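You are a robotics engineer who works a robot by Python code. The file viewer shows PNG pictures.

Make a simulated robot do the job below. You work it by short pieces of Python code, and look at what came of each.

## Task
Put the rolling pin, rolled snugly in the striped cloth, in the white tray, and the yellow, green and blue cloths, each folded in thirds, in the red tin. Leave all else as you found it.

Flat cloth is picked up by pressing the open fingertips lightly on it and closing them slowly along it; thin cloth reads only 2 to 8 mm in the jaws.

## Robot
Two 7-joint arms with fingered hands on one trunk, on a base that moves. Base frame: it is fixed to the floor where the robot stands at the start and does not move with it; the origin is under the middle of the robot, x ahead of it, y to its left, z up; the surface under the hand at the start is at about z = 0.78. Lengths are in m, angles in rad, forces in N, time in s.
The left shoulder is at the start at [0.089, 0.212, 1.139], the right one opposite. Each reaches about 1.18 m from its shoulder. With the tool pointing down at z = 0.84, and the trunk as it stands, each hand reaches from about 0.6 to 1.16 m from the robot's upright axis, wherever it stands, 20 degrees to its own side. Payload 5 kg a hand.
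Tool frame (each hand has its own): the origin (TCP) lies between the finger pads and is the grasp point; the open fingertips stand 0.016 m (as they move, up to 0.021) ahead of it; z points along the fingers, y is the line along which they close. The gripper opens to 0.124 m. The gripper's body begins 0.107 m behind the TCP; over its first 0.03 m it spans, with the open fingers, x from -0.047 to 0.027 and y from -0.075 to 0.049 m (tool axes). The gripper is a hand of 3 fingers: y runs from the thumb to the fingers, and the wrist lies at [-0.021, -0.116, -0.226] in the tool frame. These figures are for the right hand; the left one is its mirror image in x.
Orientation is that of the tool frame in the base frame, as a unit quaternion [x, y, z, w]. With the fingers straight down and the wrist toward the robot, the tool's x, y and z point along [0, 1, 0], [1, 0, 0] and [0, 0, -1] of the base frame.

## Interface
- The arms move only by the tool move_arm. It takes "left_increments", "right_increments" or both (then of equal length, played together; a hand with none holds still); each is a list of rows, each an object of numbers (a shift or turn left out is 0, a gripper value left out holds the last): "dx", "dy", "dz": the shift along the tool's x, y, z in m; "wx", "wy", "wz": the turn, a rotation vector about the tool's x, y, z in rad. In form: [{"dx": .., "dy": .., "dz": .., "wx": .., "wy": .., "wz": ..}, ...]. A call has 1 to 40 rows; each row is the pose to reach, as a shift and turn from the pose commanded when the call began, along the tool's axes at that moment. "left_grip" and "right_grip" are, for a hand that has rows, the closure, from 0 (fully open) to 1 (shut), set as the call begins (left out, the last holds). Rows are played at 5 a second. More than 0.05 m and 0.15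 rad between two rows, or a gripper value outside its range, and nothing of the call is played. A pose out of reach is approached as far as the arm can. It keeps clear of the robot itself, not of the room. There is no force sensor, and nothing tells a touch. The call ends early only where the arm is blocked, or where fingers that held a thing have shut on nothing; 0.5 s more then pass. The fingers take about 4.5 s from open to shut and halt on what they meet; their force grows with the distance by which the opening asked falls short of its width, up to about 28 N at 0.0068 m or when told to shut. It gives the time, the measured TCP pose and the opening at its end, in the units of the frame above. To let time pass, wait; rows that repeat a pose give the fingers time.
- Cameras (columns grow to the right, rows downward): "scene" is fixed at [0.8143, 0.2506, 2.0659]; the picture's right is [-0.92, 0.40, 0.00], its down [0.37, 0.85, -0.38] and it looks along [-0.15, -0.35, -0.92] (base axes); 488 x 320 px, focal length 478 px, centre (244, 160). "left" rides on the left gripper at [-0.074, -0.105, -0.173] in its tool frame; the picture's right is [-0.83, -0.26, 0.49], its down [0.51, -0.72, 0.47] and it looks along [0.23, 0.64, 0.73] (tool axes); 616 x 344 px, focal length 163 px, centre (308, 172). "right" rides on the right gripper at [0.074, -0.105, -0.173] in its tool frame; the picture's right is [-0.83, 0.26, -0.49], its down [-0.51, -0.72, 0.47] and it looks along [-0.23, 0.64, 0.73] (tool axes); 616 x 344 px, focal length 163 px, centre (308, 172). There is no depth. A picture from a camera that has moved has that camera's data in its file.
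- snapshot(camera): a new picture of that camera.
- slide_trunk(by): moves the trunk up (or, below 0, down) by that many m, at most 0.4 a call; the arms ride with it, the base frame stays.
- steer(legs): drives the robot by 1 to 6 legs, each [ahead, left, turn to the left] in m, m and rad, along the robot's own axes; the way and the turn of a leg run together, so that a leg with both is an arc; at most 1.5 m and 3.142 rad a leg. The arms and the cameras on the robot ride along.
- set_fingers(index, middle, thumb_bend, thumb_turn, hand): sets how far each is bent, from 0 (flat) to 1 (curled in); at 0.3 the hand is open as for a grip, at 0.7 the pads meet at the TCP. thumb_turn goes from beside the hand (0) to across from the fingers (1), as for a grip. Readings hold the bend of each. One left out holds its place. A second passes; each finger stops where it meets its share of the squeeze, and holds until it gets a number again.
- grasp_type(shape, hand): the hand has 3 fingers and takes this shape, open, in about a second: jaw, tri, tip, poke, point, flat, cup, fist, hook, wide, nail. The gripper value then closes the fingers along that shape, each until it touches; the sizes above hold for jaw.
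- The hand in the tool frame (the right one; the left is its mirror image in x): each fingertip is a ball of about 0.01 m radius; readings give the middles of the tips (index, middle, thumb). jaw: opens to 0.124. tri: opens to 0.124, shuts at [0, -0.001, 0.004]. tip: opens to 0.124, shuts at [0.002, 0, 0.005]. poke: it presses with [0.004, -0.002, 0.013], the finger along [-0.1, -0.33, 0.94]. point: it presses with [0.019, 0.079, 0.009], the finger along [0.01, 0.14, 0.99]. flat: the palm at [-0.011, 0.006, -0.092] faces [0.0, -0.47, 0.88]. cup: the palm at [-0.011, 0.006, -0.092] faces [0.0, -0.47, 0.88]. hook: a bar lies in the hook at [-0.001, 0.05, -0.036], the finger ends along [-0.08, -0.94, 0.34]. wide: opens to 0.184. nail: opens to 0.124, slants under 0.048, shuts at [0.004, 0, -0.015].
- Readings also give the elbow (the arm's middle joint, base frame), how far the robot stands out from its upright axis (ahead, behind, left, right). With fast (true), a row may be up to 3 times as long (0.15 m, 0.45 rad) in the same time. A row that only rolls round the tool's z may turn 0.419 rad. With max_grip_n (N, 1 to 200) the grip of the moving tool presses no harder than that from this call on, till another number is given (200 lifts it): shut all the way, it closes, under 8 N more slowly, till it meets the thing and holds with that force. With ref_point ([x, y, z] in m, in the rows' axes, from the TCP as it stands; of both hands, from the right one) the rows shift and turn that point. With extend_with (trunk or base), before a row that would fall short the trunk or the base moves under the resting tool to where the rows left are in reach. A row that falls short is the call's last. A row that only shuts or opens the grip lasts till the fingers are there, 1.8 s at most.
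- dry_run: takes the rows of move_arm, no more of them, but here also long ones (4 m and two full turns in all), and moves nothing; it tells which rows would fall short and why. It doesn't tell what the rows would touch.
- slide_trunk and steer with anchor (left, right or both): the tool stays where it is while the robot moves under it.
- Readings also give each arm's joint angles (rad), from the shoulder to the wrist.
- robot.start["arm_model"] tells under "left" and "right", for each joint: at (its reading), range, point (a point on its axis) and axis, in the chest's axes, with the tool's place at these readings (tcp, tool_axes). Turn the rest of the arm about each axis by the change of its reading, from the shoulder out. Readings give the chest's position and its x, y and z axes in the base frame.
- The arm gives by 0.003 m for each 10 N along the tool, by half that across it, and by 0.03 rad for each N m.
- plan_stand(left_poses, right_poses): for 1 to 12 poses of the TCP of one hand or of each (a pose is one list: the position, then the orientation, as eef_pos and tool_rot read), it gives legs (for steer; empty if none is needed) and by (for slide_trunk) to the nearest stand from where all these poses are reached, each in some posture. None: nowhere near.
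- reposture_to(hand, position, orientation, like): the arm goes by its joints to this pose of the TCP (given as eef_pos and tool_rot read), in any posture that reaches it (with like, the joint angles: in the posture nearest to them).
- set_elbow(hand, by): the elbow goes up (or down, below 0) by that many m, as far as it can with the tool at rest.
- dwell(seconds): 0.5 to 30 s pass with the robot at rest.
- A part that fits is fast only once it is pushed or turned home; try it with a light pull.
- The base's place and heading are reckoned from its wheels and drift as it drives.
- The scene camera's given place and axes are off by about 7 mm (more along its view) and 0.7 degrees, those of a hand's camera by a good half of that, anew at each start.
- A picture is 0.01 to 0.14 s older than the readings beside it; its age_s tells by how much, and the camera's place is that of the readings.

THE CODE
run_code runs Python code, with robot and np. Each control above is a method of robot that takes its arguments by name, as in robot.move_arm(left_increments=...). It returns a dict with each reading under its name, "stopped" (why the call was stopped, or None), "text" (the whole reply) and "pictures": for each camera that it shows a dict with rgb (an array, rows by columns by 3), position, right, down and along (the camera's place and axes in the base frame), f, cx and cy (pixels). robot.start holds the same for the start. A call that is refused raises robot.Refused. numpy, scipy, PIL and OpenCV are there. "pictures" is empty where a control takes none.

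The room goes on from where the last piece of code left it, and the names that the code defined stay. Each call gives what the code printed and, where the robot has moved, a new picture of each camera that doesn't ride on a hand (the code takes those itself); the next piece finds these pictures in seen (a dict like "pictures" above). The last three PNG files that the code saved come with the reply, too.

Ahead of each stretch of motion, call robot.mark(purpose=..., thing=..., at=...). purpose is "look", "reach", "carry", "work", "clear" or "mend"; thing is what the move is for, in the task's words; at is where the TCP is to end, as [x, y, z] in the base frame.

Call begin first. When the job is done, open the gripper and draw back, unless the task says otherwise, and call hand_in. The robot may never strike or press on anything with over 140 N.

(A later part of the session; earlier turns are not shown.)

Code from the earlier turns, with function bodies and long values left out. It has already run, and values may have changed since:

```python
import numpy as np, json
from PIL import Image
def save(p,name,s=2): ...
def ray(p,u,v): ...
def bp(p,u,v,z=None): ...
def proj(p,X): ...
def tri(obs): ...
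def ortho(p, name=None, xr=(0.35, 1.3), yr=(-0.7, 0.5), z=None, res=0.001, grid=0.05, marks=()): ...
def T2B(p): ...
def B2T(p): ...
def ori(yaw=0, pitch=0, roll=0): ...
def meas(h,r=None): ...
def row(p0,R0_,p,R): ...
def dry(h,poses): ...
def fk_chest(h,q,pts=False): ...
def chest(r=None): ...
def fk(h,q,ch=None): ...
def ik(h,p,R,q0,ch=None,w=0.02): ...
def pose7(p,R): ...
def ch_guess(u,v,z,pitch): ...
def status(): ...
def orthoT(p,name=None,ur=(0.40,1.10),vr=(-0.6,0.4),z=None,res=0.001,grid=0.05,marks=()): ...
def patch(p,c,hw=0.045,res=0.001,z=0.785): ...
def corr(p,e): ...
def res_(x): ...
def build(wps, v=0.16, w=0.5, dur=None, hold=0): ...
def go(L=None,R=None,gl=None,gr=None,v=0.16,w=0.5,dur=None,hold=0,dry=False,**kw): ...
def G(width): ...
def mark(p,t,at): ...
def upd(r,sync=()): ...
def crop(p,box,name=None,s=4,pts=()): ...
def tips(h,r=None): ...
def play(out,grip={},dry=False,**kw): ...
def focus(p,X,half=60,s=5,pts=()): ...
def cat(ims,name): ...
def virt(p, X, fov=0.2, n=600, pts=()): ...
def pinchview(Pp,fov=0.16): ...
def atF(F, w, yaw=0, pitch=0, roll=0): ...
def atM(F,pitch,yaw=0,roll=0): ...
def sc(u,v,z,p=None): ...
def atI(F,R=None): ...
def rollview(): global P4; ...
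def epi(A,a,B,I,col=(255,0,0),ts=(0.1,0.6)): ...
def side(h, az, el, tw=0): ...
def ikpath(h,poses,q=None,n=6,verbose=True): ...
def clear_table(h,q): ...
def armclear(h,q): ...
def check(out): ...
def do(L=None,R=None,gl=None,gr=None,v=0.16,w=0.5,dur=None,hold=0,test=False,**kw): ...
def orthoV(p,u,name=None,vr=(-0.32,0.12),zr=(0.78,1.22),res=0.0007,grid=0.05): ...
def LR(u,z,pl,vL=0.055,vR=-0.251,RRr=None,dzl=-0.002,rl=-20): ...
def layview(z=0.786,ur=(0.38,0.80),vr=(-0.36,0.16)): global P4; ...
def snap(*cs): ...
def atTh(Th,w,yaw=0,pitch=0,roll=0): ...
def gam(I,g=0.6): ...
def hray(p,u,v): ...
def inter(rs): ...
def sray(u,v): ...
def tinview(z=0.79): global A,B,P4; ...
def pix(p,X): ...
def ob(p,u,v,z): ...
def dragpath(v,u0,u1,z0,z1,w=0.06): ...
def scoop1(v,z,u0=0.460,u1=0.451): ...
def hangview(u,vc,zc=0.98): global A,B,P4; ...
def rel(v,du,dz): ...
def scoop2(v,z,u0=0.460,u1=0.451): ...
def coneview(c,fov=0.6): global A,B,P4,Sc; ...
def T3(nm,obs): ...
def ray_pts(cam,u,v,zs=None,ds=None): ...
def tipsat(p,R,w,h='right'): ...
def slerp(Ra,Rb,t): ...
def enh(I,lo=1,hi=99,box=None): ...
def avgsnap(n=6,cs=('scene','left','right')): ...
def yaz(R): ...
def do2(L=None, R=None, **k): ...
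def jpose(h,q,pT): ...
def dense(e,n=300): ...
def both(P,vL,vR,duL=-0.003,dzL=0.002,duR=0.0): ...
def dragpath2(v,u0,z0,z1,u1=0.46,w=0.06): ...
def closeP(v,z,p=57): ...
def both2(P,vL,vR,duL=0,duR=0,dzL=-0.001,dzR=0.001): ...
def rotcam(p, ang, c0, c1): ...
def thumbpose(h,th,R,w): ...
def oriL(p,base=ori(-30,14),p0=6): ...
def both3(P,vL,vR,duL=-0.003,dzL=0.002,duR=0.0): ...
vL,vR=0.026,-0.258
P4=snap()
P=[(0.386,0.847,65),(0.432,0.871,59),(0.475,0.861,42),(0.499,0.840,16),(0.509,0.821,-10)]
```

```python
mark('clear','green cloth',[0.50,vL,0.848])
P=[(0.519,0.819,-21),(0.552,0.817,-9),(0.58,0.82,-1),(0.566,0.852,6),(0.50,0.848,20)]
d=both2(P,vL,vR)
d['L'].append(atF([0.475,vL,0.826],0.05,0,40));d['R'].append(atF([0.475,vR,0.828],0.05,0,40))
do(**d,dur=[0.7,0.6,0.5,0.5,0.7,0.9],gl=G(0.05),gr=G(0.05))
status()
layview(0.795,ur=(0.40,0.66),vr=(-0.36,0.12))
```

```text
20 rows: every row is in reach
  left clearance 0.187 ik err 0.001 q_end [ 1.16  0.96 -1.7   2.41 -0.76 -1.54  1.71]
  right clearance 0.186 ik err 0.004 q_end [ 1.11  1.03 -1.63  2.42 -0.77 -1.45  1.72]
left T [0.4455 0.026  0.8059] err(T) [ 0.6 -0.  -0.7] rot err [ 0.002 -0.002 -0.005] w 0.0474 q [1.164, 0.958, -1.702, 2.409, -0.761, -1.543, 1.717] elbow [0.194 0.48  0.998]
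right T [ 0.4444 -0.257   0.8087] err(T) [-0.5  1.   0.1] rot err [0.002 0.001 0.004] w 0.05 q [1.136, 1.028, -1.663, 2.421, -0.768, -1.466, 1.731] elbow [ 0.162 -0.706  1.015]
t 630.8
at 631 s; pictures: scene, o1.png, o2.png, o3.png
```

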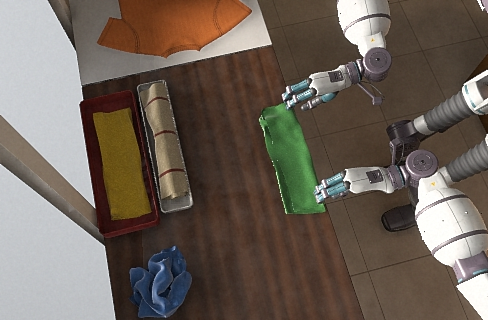

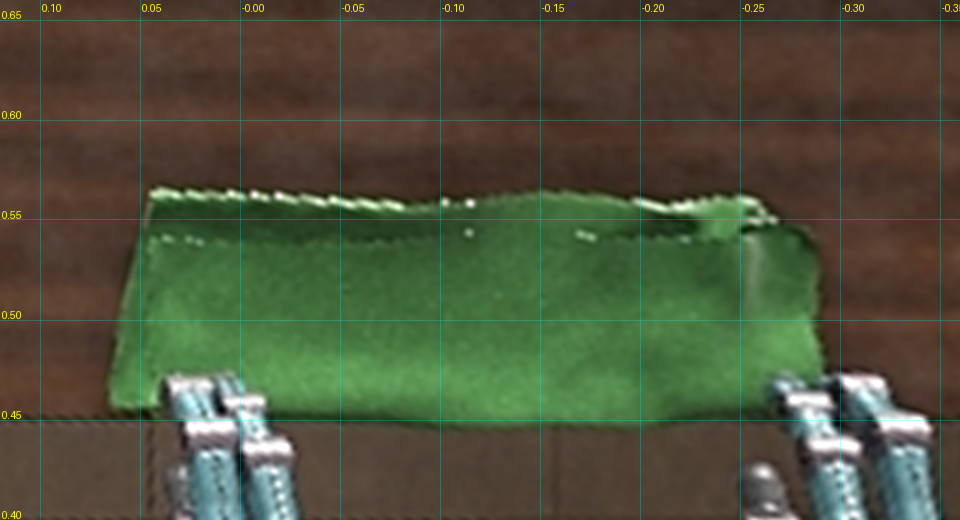

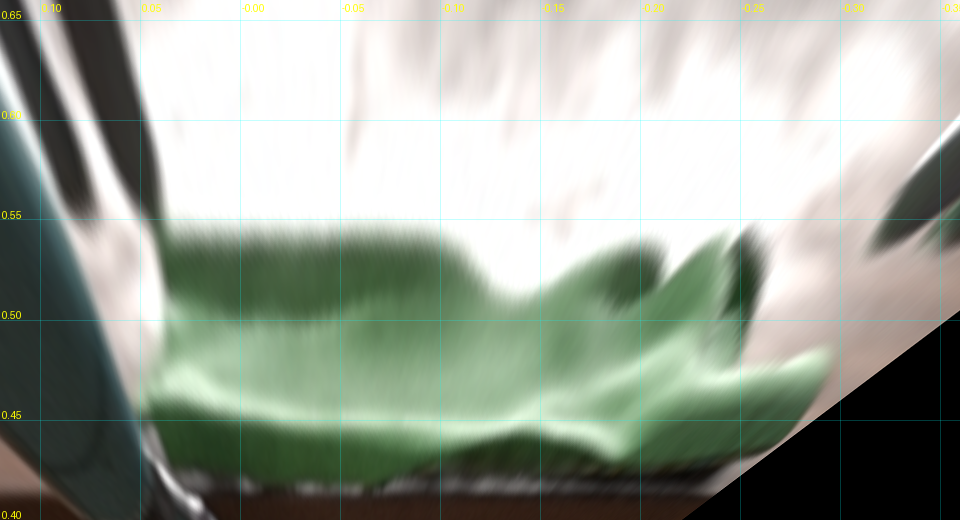

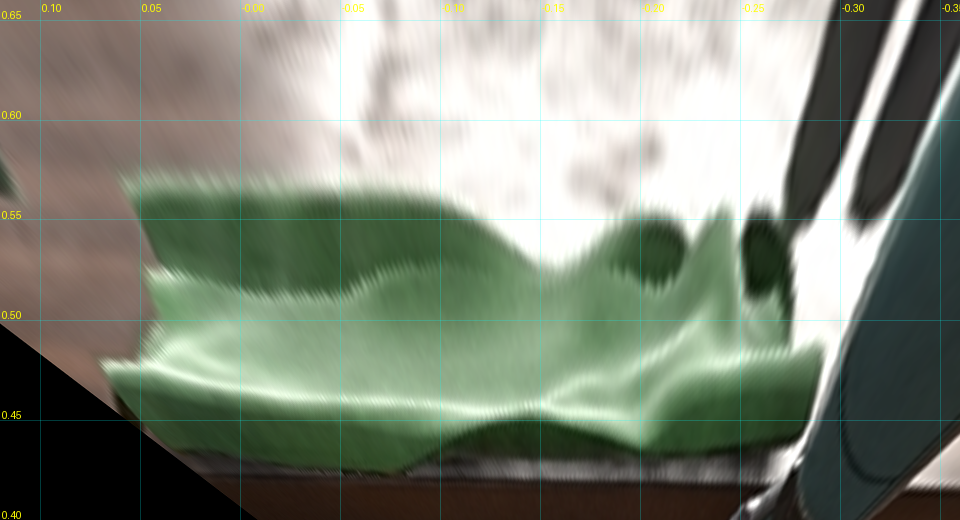

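```python
coneview([0.50,-0.12,0.795],0.5)
print(np.round(B2T(P4['left']['position']),3))
gam(orthoT(P4['scene'],None,ur=(0.42,0.60),vr=(-0.32,0.10),z=0.795,res=0.0004,grid=0.02),0.8).save('o1.png')
print([ (h,np.round([B2T(np.array(t)) for t in tips(h)],4)) for h in ('left','right')] if callable(tips) else tips)
```

```text
cams [ 0.255 -0.044  0.87 ] [ 0.252 -0.186  0.876]
[ 0.255 -0.044  0.87 ]
[('left', array([[0.4759, 0.0175, 0.8245],
       [0.4746, 0.0405, 0.8238],
       [0.4198, 0.0256, 0.78  ]])), ('right', array([[ 0.4734, -0.2493,  0.826 ],
       [ 0.4742, -0.273 ,  0.8268],
       [ 0.4188, -0.2563,  0.7822]]))]
at 631 s; pictures: c1.png, c2.png, o1.png
```

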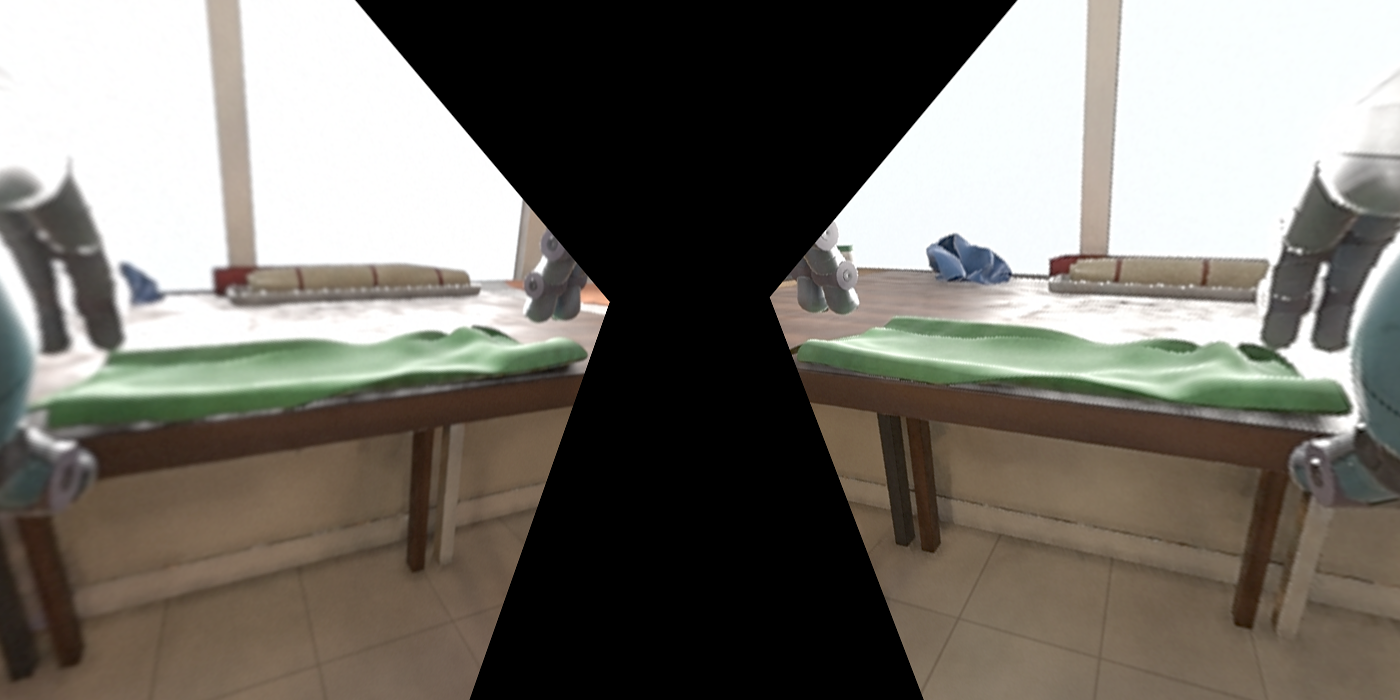

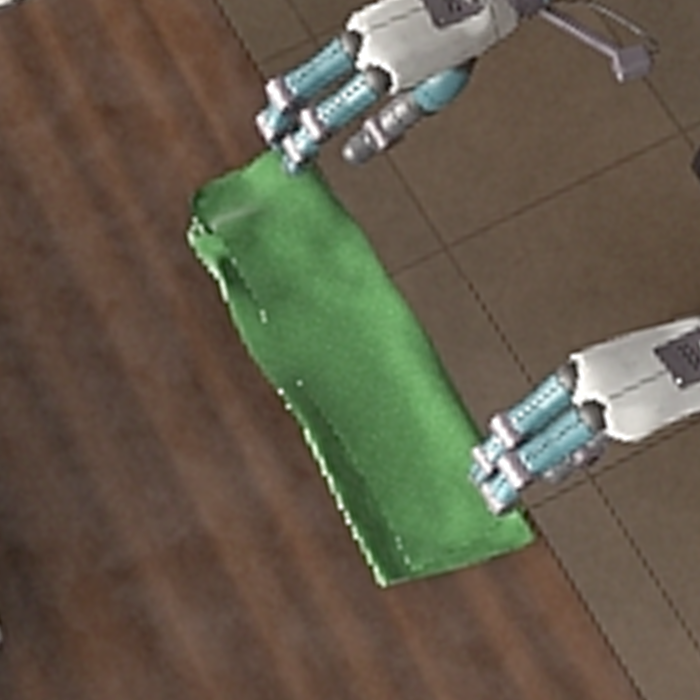

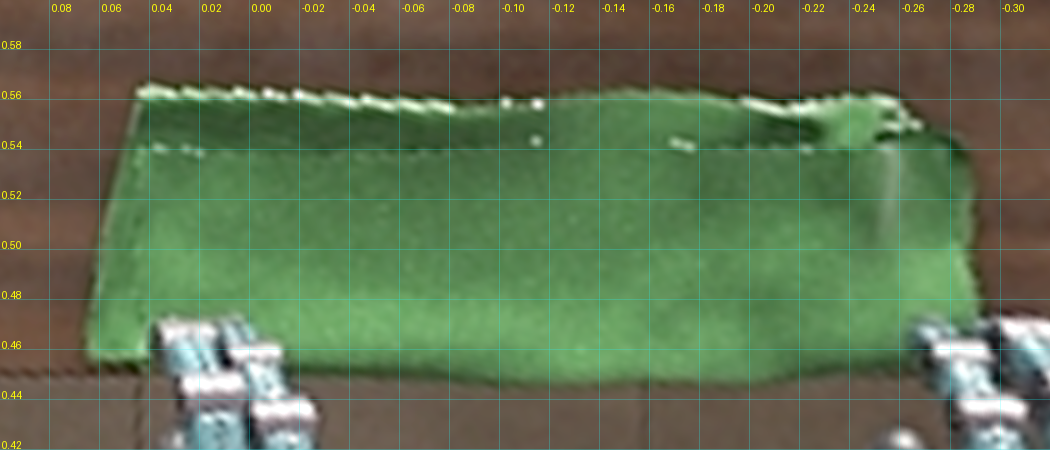

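```python
vL,vR=0.021,-0.259
mark('reach','green cloth',[0.44,vL,0.79])
def pb(v,u0,z): return [atF([u0+0.002,v,z+0.012],0.05,0,42),atF([u0,v,z],0.05,0,43),atF([(u0+0.46)/2,v,z],0.05,0,46),atF([0.46,v,z],0.05,0,49)]
Lp=pb(vL,0.486,0.7897);Rp=pb(vR,0.483,0.7925)
for p,R in Lp+Rp: print(np.round(p,4))
do(L=Lp,R=Rp,dur=[0.5,0.5,0.5,0.5])
status()
P4=snap();pinchview(P4,0.2)
gam(orthoT(P4['scene'],None,ur=(0.38,0.60),vr=(-0.32,0.10),z=0.795,res=0.0004,grid=0.02),0.8).save('o1.png')
```

```text
[0.4586 0.021  0.7813]
[0.457  0.021  0.7688]
[0.4451 0.021  0.7673]
[0.4333 0.021  0.7659]
[ 0.4556 -0.259   0.7841]
[ 0.454  -0.259   0.7716]
[ 0.4436 -0.259   0.7701]
[ 0.4333 -0.259   0.7687]
10 rows: every row is in reach
  left clearance 0.165 ik err 0.000 q_end [ 1.08  0.9  -1.77  2.27 -1.04 -1.58  1.82]
  right clearance 0.169 ik err 0.000 q_end [ 1.05  0.98 -1.73  2.28 -1.06 -1.5   1.86]
left T [0.4344 0.0207 0.7669] err(T) [ 1.  -0.3  1. ] rot err [-0.004 -0.001  0.   ] w 0.0502 q [1.075, 0.906, -1.758, 2.271, -1.044, -1.571, 1.813] elbow [0.18  0.464 0.964]
right T [ 0.4324 -0.2575  0.771 ] err(T) [-0.9  1.5  2.3] rot err [-0.008  0.001 -0.   ] w 0.0505 q [1.042, 0.986, -1.716, 2.286, -1.068, -1.497, 1.85] elbow [ 0.148 -0.693  0.984]
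t 633.2
at 633 s; pictures: scene, c1.png, c2.png, o1.png
```

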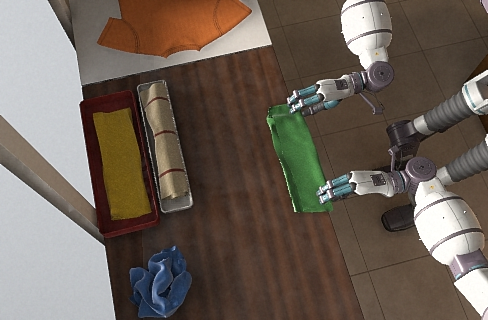

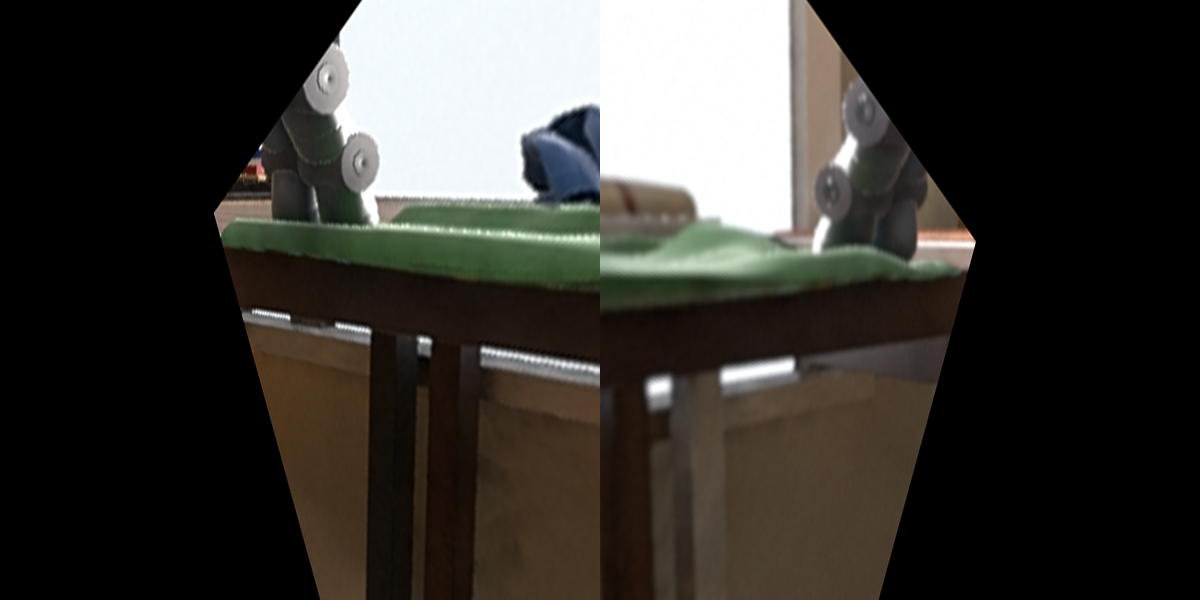

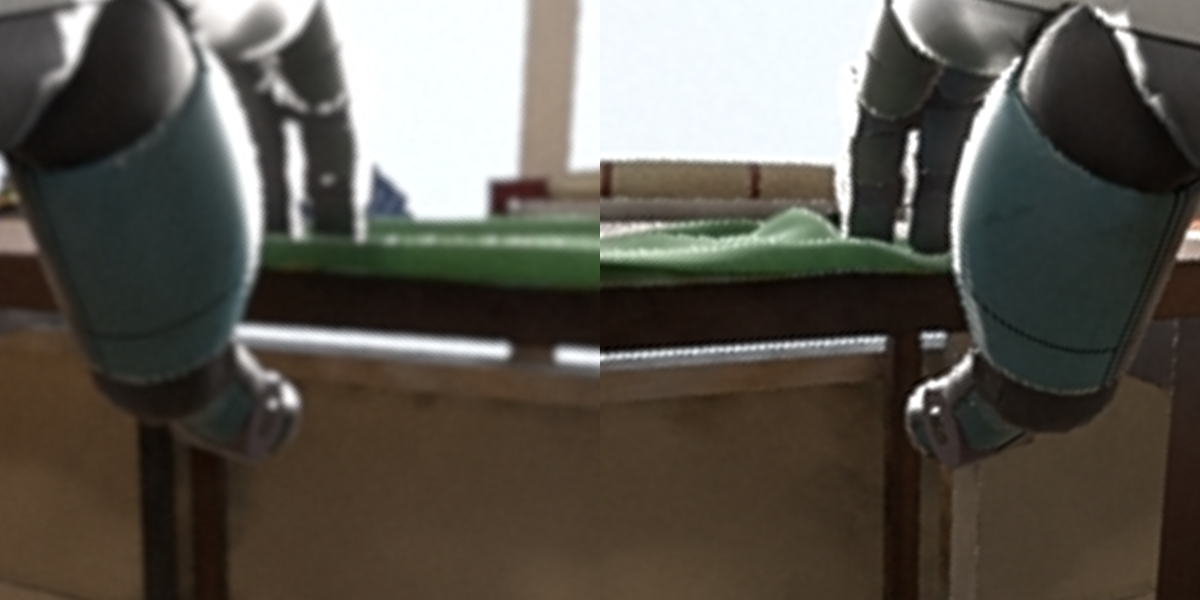

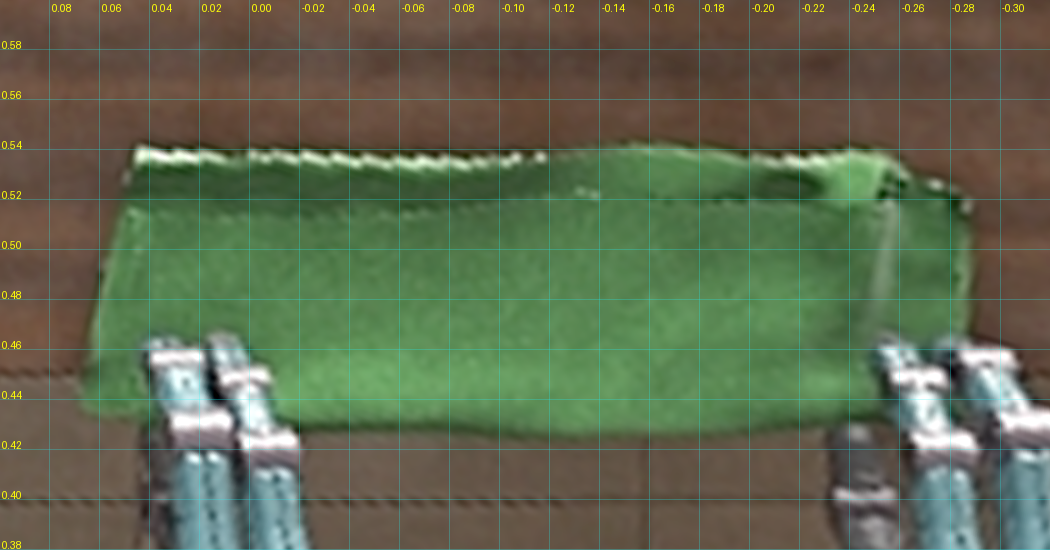

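```python
do(L=scoop2(vL,0.7897),R=scoop2(vR,0.7925),dur=[0.5,0.5],gl=G(0.024),gr=G(0.024))
status()
P4=snap();pinchview(P4,0.2)
```

```text
5 rows: every row is in reach
  left clearance 0.186 ik err 0.000 q_end [ 1.05  0.88 -1.78  2.2  -1.22 -1.62  1.86]
  right clearance 0.189 ik err 0.000 q_end [ 1.02  0.96 -1.73  2.22 -1.24 -1.55  1.91]
left T [0.4365 0.021  0.7733] err(T) [ 0.7 -0.  -0.6] rot err [ 0.006 -0.001  0.001] w 0.0286 q [1.061, 0.883, -1.787, 2.204, -1.211, -1.618, 1.861] elbow [0.18  0.456 0.955]
right T [ 0.4352 -0.2579  0.7776] err(T) [-0.6  1.1  0.9] rot err [0.003 0.005 0.003] w 0.026 q [1.026, 0.962, -1.742, 2.22, -1.236, -1.548, 1.908] elbow [ 0.147 -0.686  0.974]
t 634.8
at 635 s; pictures: scene, c1.png, c2.png
```

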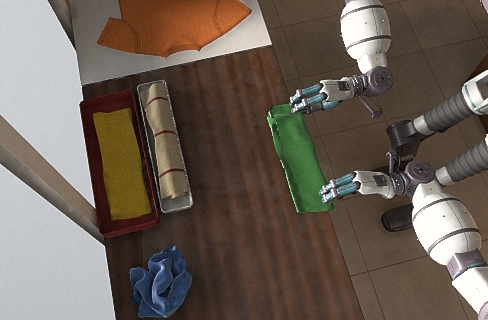

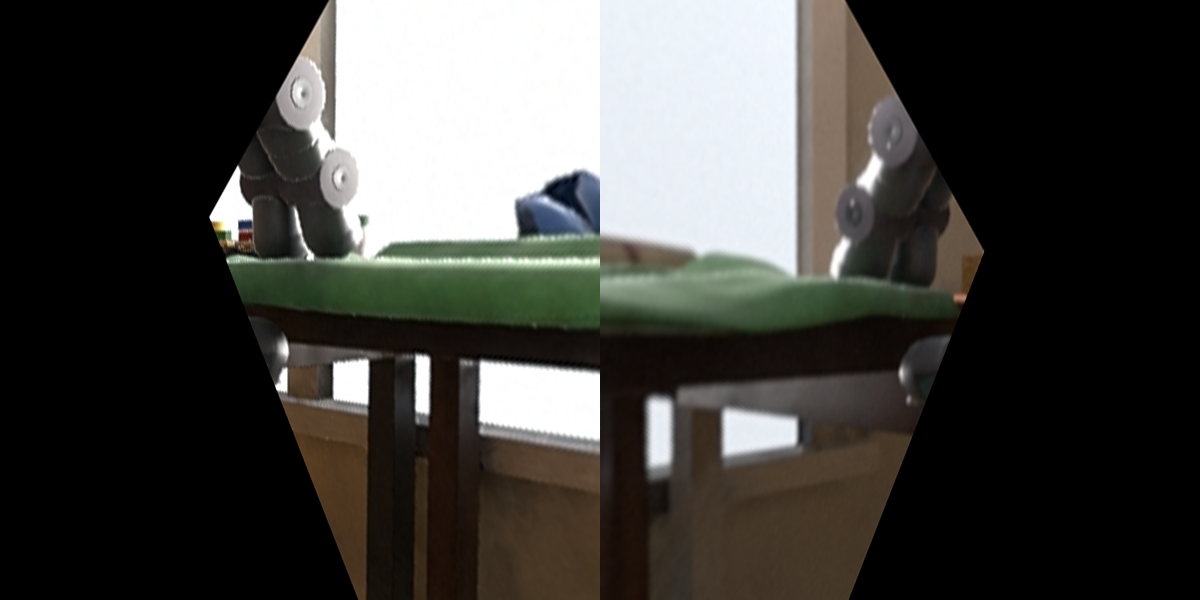

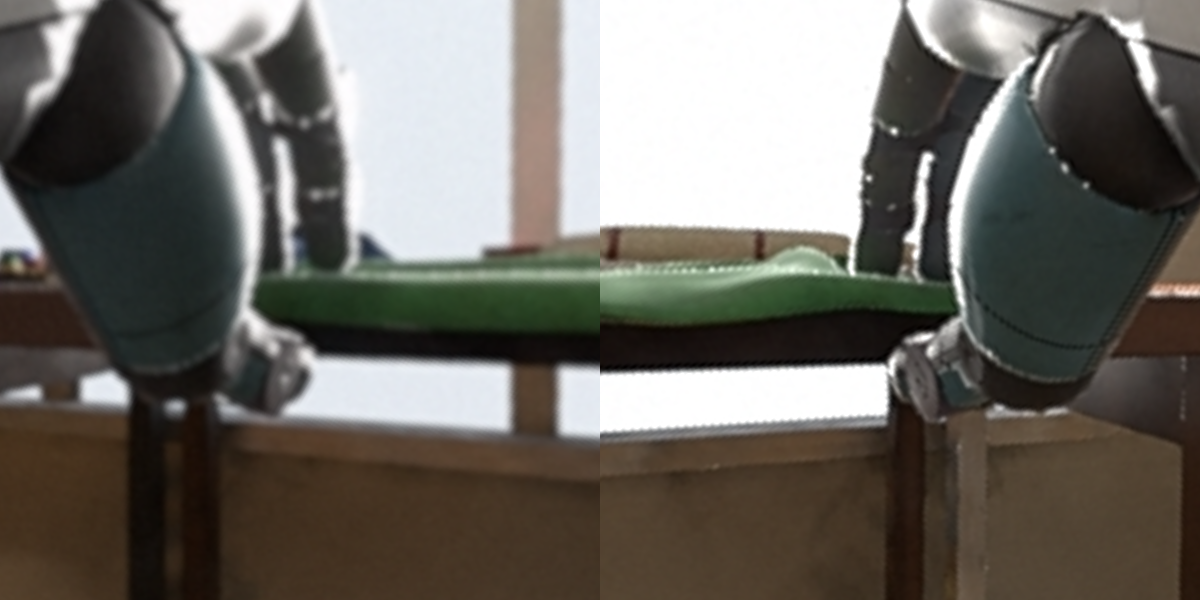

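```python
do(L=[atF([0.450,vL,0.7915],0.010,0,55),atF([0.449,vL,0.7935],0,0,50)],R=[atF([0.450,vR,0.7945],0.010,0,55),atF([0.449,vR,0.7965],0,0,50)],dur=[0.5,0.5],gl=1,gr=1,max_grip_n=25,hold=2)
status()
P4=snap();pinchview(P4,0.2)
gam(orthoT(P4['scene'],None,ur=(0.38,0.60),vr=(-0.32,0.10),z=0.795,res=0.0004,grid=0.02),0.8).save('o1.png')
```

```text
7 rows: every row is in reach
  left clearance 0.186 ik err 0.000 q_end [ 1.1   0.92 -1.76  2.31 -1.03 -1.58  1.79]
  right clearance 0.188 ik err 0.000 q_end [ 1.07  1.   -1.71  2.32 -1.05 -1.5   1.83]
left T [0.4384 0.0197 0.7897] err(T) [-0.4 -1.3  1.4] rot err [-0.    -0.004 -0.001] w 0.0 q [1.089, 0.916, -1.744, 2.307, -1.035, -1.573, 1.787] elbow [0.183 0.467 0.97 ]
right T [ 0.4378 -0.258   0.7928] err(T) [-1.   1.   1.5] rot err [-0.004  0.003  0.001] w 0.0 q [1.058, 1.0, -1.703, 2.32, -1.058, -1.496, 1.829] elbow [ 0.148 -0.698  0.992]
t 636.8
at 637 s; pictures: scene, c1.png, c2.png, o1.png
```

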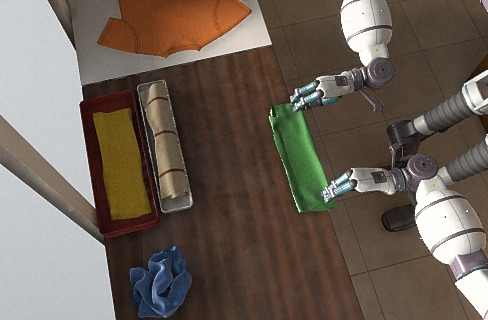

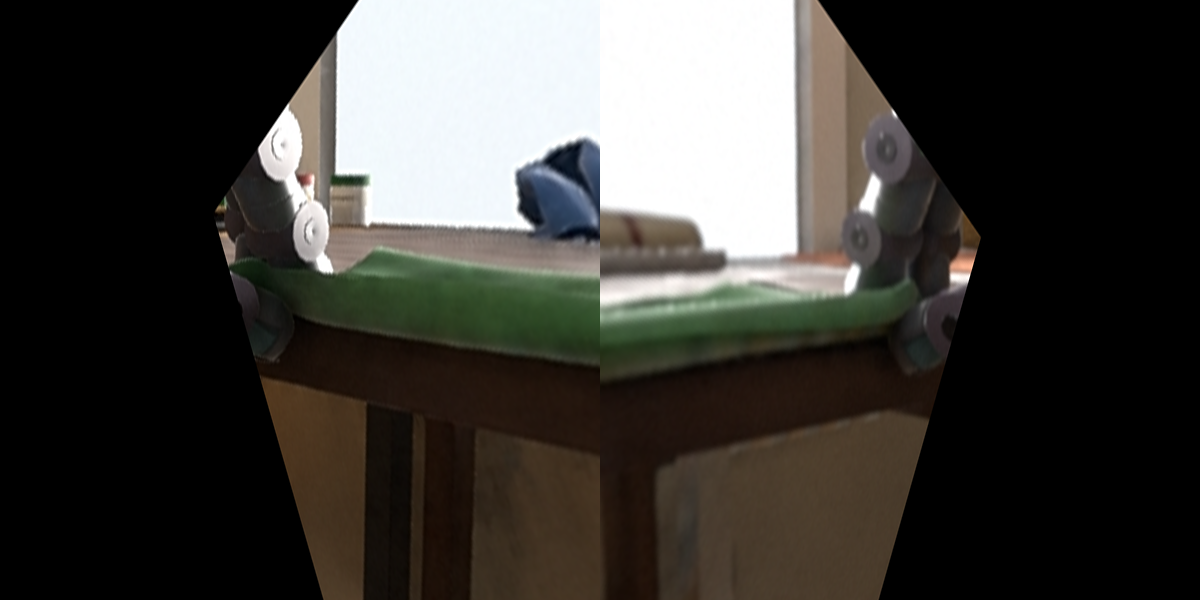

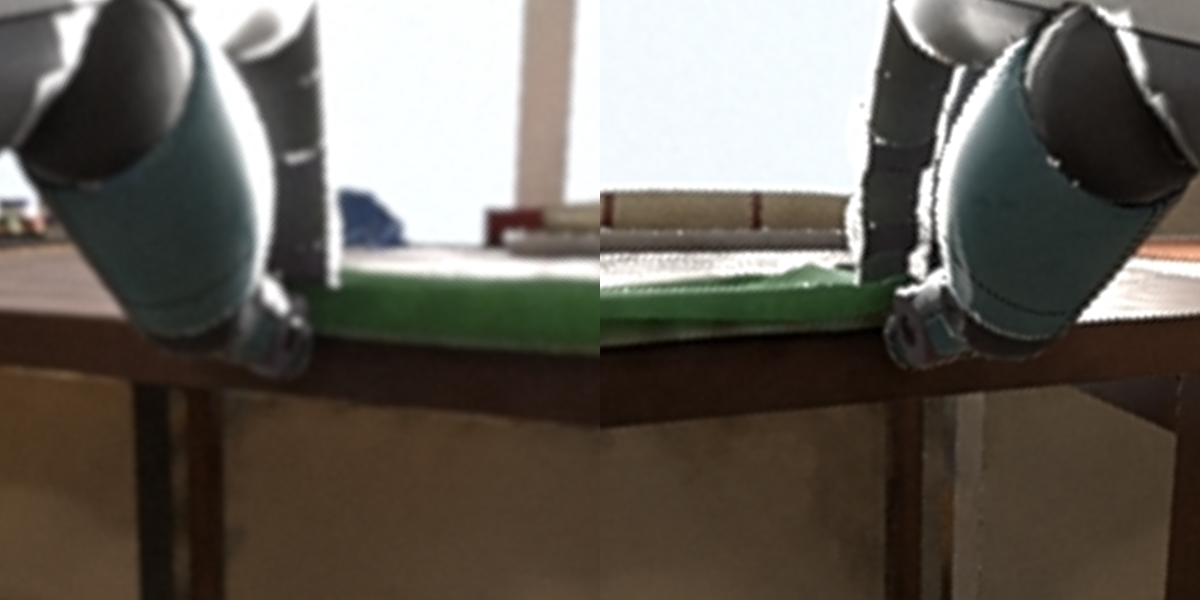

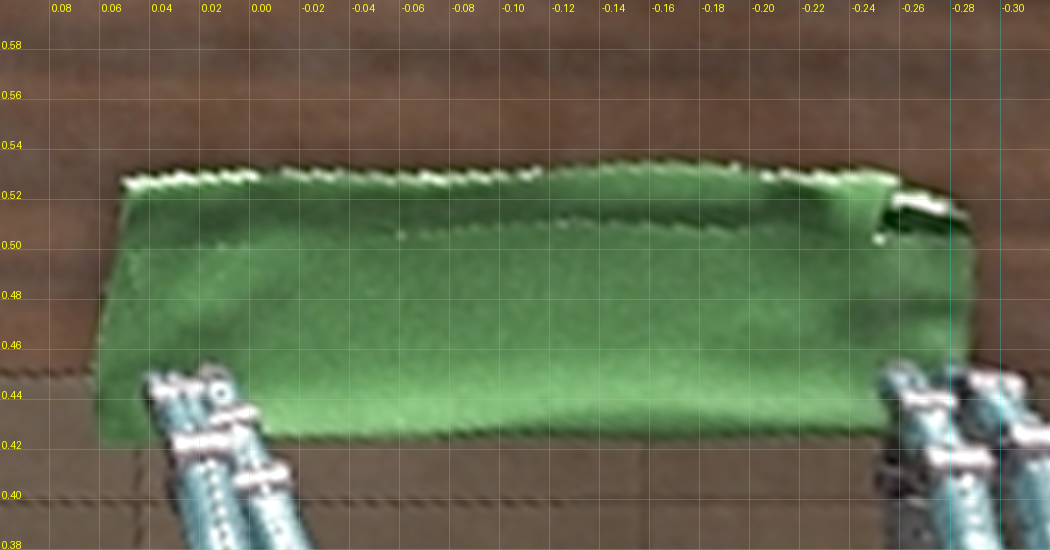

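```python
mark('carry','green cloth',[0.965,-0.081,0.823])
sh=np.array([0,-0.012])
do(**both2([(0.455,0.83,50),(0.53,0.905,50)],vL+sh,vR+sh,dzL=-0.001,dzR=0.001),dur=[0.6,0.8])
status()
hangview(0.53,-0.13,0.86)
```

```text
7 rows: every row is in reach
  left clearance 0.167 ik err 0.000 q_end [ 1.29  0.92 -1.59  2.4  -0.72 -1.52  1.64]
  right clearance 0.169 ik err 0.000 q_end [ 1.27  1.06 -1.55  2.41 -0.73 -1.39  1.71]
left T [0.5307 0.0085 0.9029] err(T) [ 0.7 -0.5 -1.1] rot err [ 0.005 -0.005  0.   ] w 0.0 q [1.306, 0.92, -1.599, 2.398, -0.712, -1.515, 1.648] elbow [0.238 0.467 1.019]
right T [ 0.529  -0.2689  0.9059] err(T) [-1.   2.1 -0.1] rot err [-0.     0.004 -0.003] w 0.0 q [1.274, 1.063, -1.56, 2.417, -0.728, -1.391, 1.71] elbow [ 0.183 -0.715  1.051]
t 638.9
at 639 s; pictures: scene, c1.png, c2.png, o1.png
```

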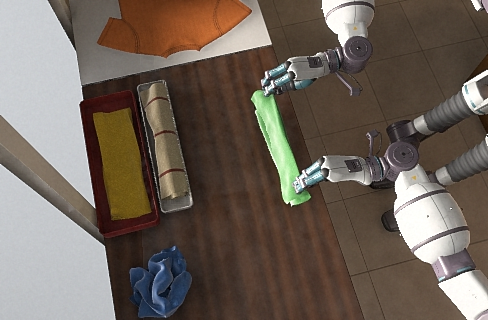

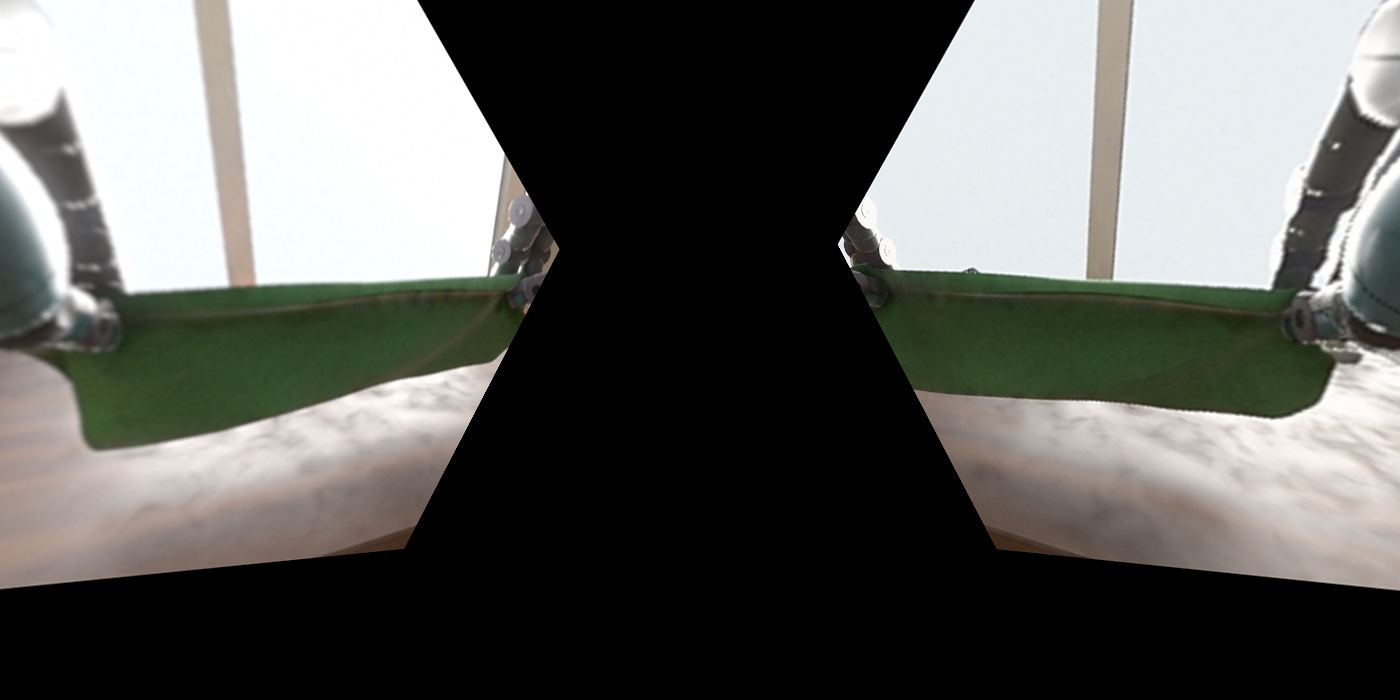

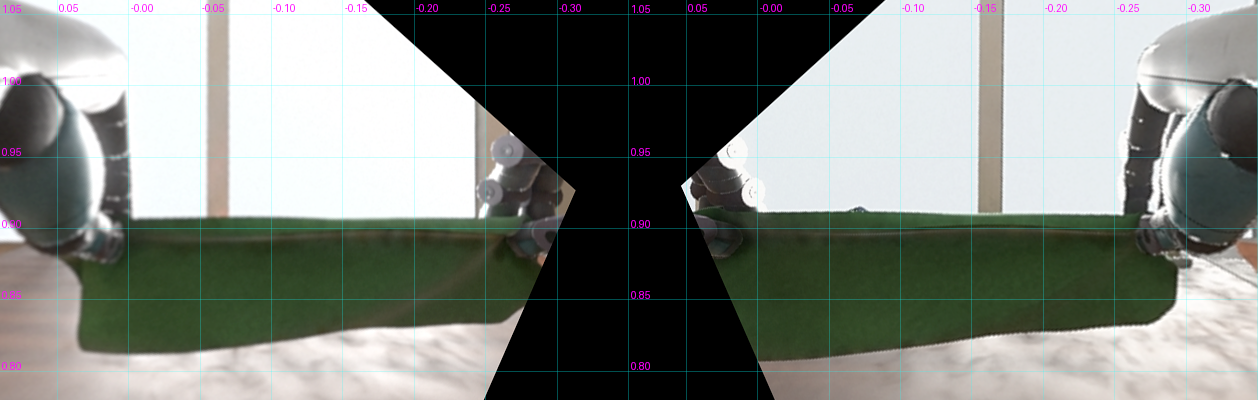

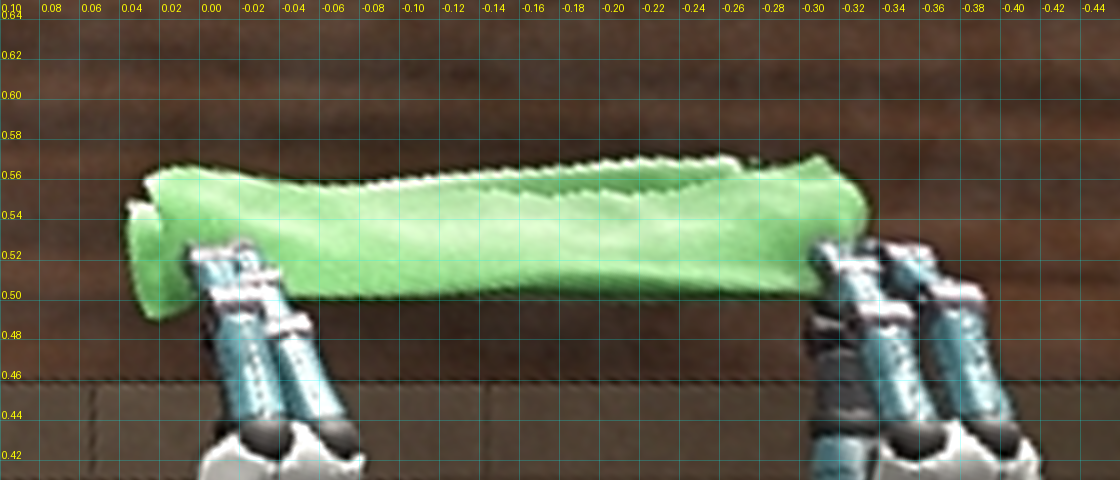

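```python
sh=np.array([-0.05,-0.092,-0.102])
do(**both2([(0.70,0.975,50),(0.90,0.975,50),(1.0,0.94,50)],vL+sh,vR+sh),dur=[1.1,1.2,1.0])
vL,vR=vL-0.102,vR-0.102
status()
tinview(0.80)
```

```text
17 rows: every row is in reach
  left clearance 0.144 ik err 0.000 q_end [ 1.66  0.35 -1.42  1.17 -0.39 -0.82  1.7 ]
  right clearance 0.146 ik err 0.000 q_end [ 1.63  0.66 -1.37  1.22 -0.46 -0.56  1.8 ]
left T [ 1.0009 -0.0836  0.9357] err(T) [ 0.9 -2.6 -3.3] rot err [ 0.003 -0.012 -0.001] w 0.0 q [1.658, 0.346, -1.421, 1.162, -0.394, -0.812, 1.71] elbow [0.431 0.236 1.063]
right T [ 0.9993 -0.3575  0.9394] err(T) [-0.7  3.5 -1.6] rot err [0.003 0.004 0.002] w 0.0 q [1.627, 0.653, -1.358, 1.227, -0.449, -0.559, 1.784] elbow [ 0.365 -0.578  1.077]
t 644.1
at 644 s; pictures: scene, c1.png, o1.png
```

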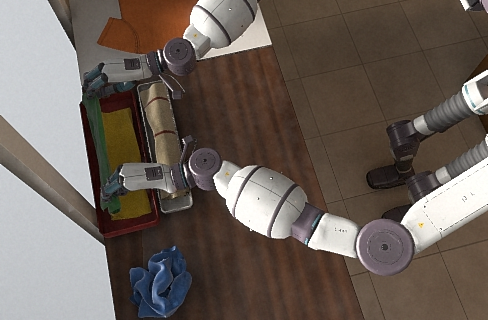

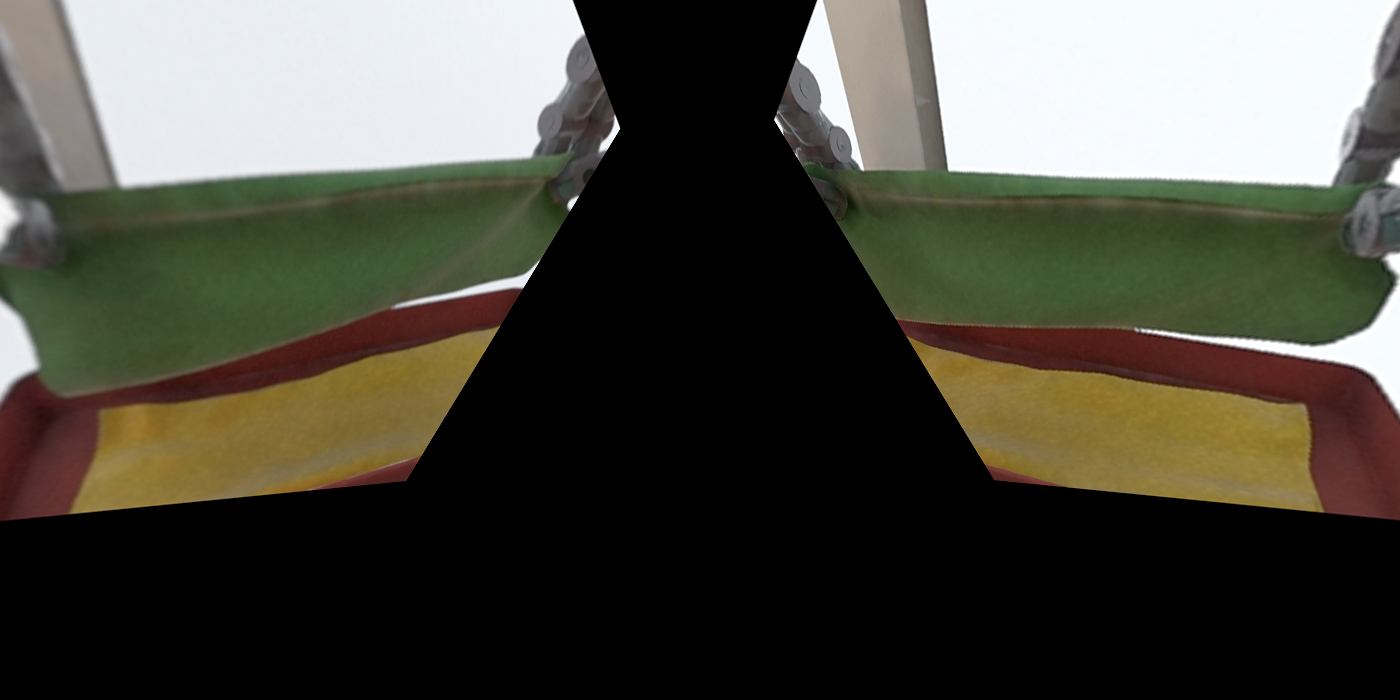

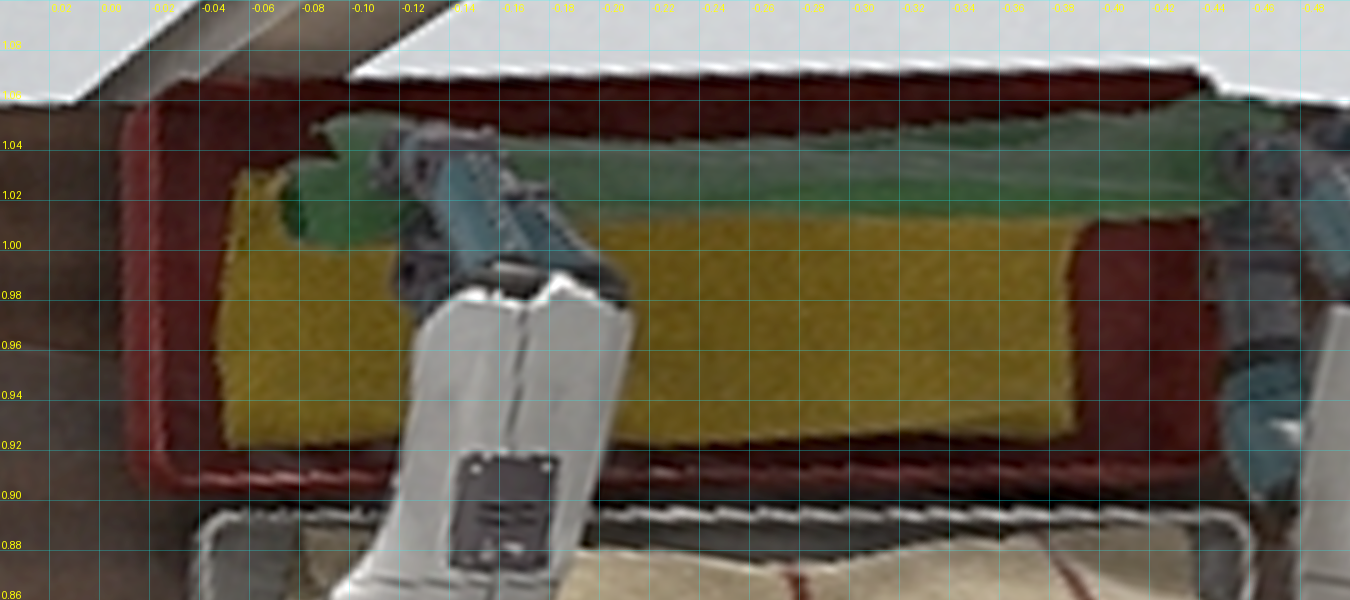

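```python
def edge3(ca,ea,cb,eb,n=9):
    ea=dense(ea,n);eb=dense(eb,400)
    for a in ea:
        res=[tri([(ca,*a),(cb,*b)]) for b in eb];k=int(np.argmin([r[1][0] for r in res]))
        print(np.round(B2T(res[k][0]),3),round(res[k][1][0],4),k)
ims=[]
for u in (1.02,1.035,1.05):
    ims.append(Image.blend(orthoV(P4['left'],u,vr=(-0.45,0.0),zr=(0.78,0.98),res=0.0006),orthoV(P4['right'],u,vr=(-0.45,0.0),zr=(0.78,0.98),res=0.0006),0.5))
I=Image.new('RGB',(ims[0].width,3*ims[0].height))
for i,m in enumerate(ims): I.paste(gam(m,0.7),(0,i*m.height))
I.save('c1.png')
Sc=virt(P4['scene'],T2B([1.02,-0.22,0.87]),0.45,n=900);gam(Sc,0.6).save('c2.png')
```

```text
at 644 s; pictures: c1.png, c2.png
```

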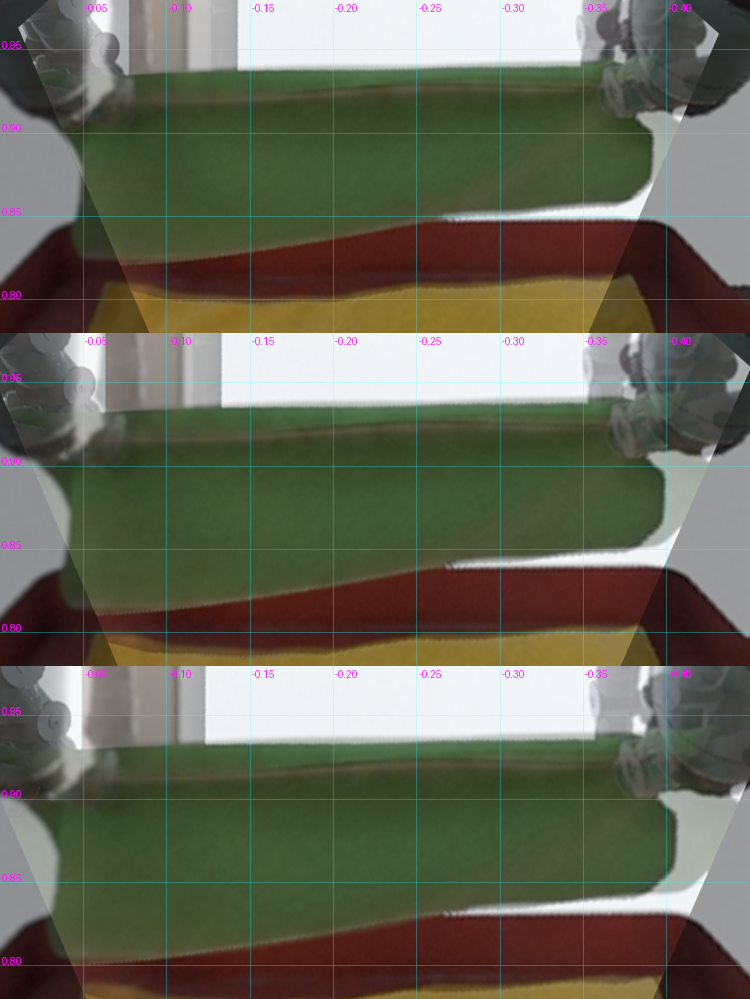

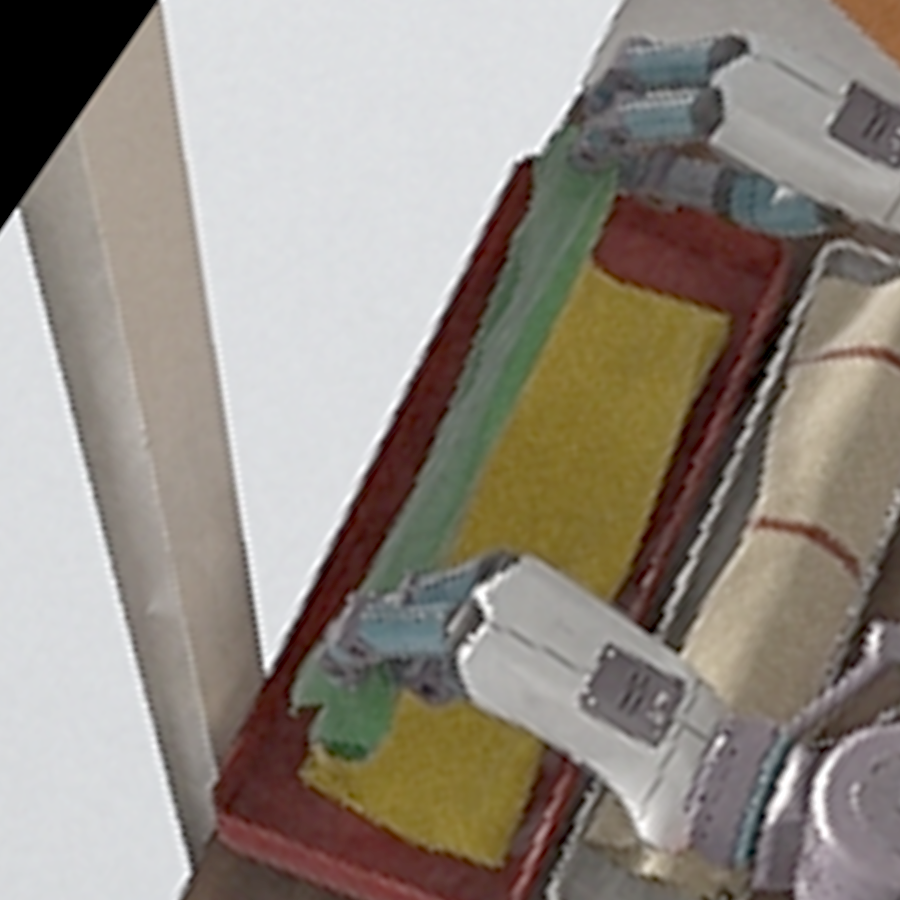

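```python
vL,vR=-0.079,-0.363
Lp=[([u,vL,z+0.002],ori(0,p)) for u,z,p in[(1.022,0.90,50),(1.0,0.881,44)]]
Rp=[([u,vR,z+0.001],ori(0,p)) for u,z,p in[(1.008,0.892,50),(0.992,0.874,44)]]
do(L=Lp,R=Rp,dur=[0.8,0.6])
status()
tinview(0.80)
```

```text
7 rows: every row is in reach
  left clearance 0.106 ik err 0.000 q_end [ 1.64  0.32 -1.44  1.1  -0.3  -0.78  1.67]
  right clearance 0.097 ik err 0.000 q_end [ 1.61  0.64 -1.41  1.17 -0.37 -0.53  1.76]
left T [ 0.9996 -0.0829  0.8803] err(T) [-0.4 -3.9 -2.7] rot err [ 0.004 -0.012  0.002] w 0.0 q [1.637, 0.319, -1.433, 1.093, -0.304, -0.764, 1.667] elbow [0.43  0.224 1.052]
right T [ 0.9916 -0.3586  0.873 ] err(T) [-0.4  4.4 -2. ] rot err [-0.001  0.007 -0.004] w 0.0 q [1.604, 0.632, -1.4, 1.171, -0.38, -0.52, 1.761] elbow [ 0.365 -0.57   1.065]
t 646.2
at 646 s; pictures: scene, c1.png, o1.png
```

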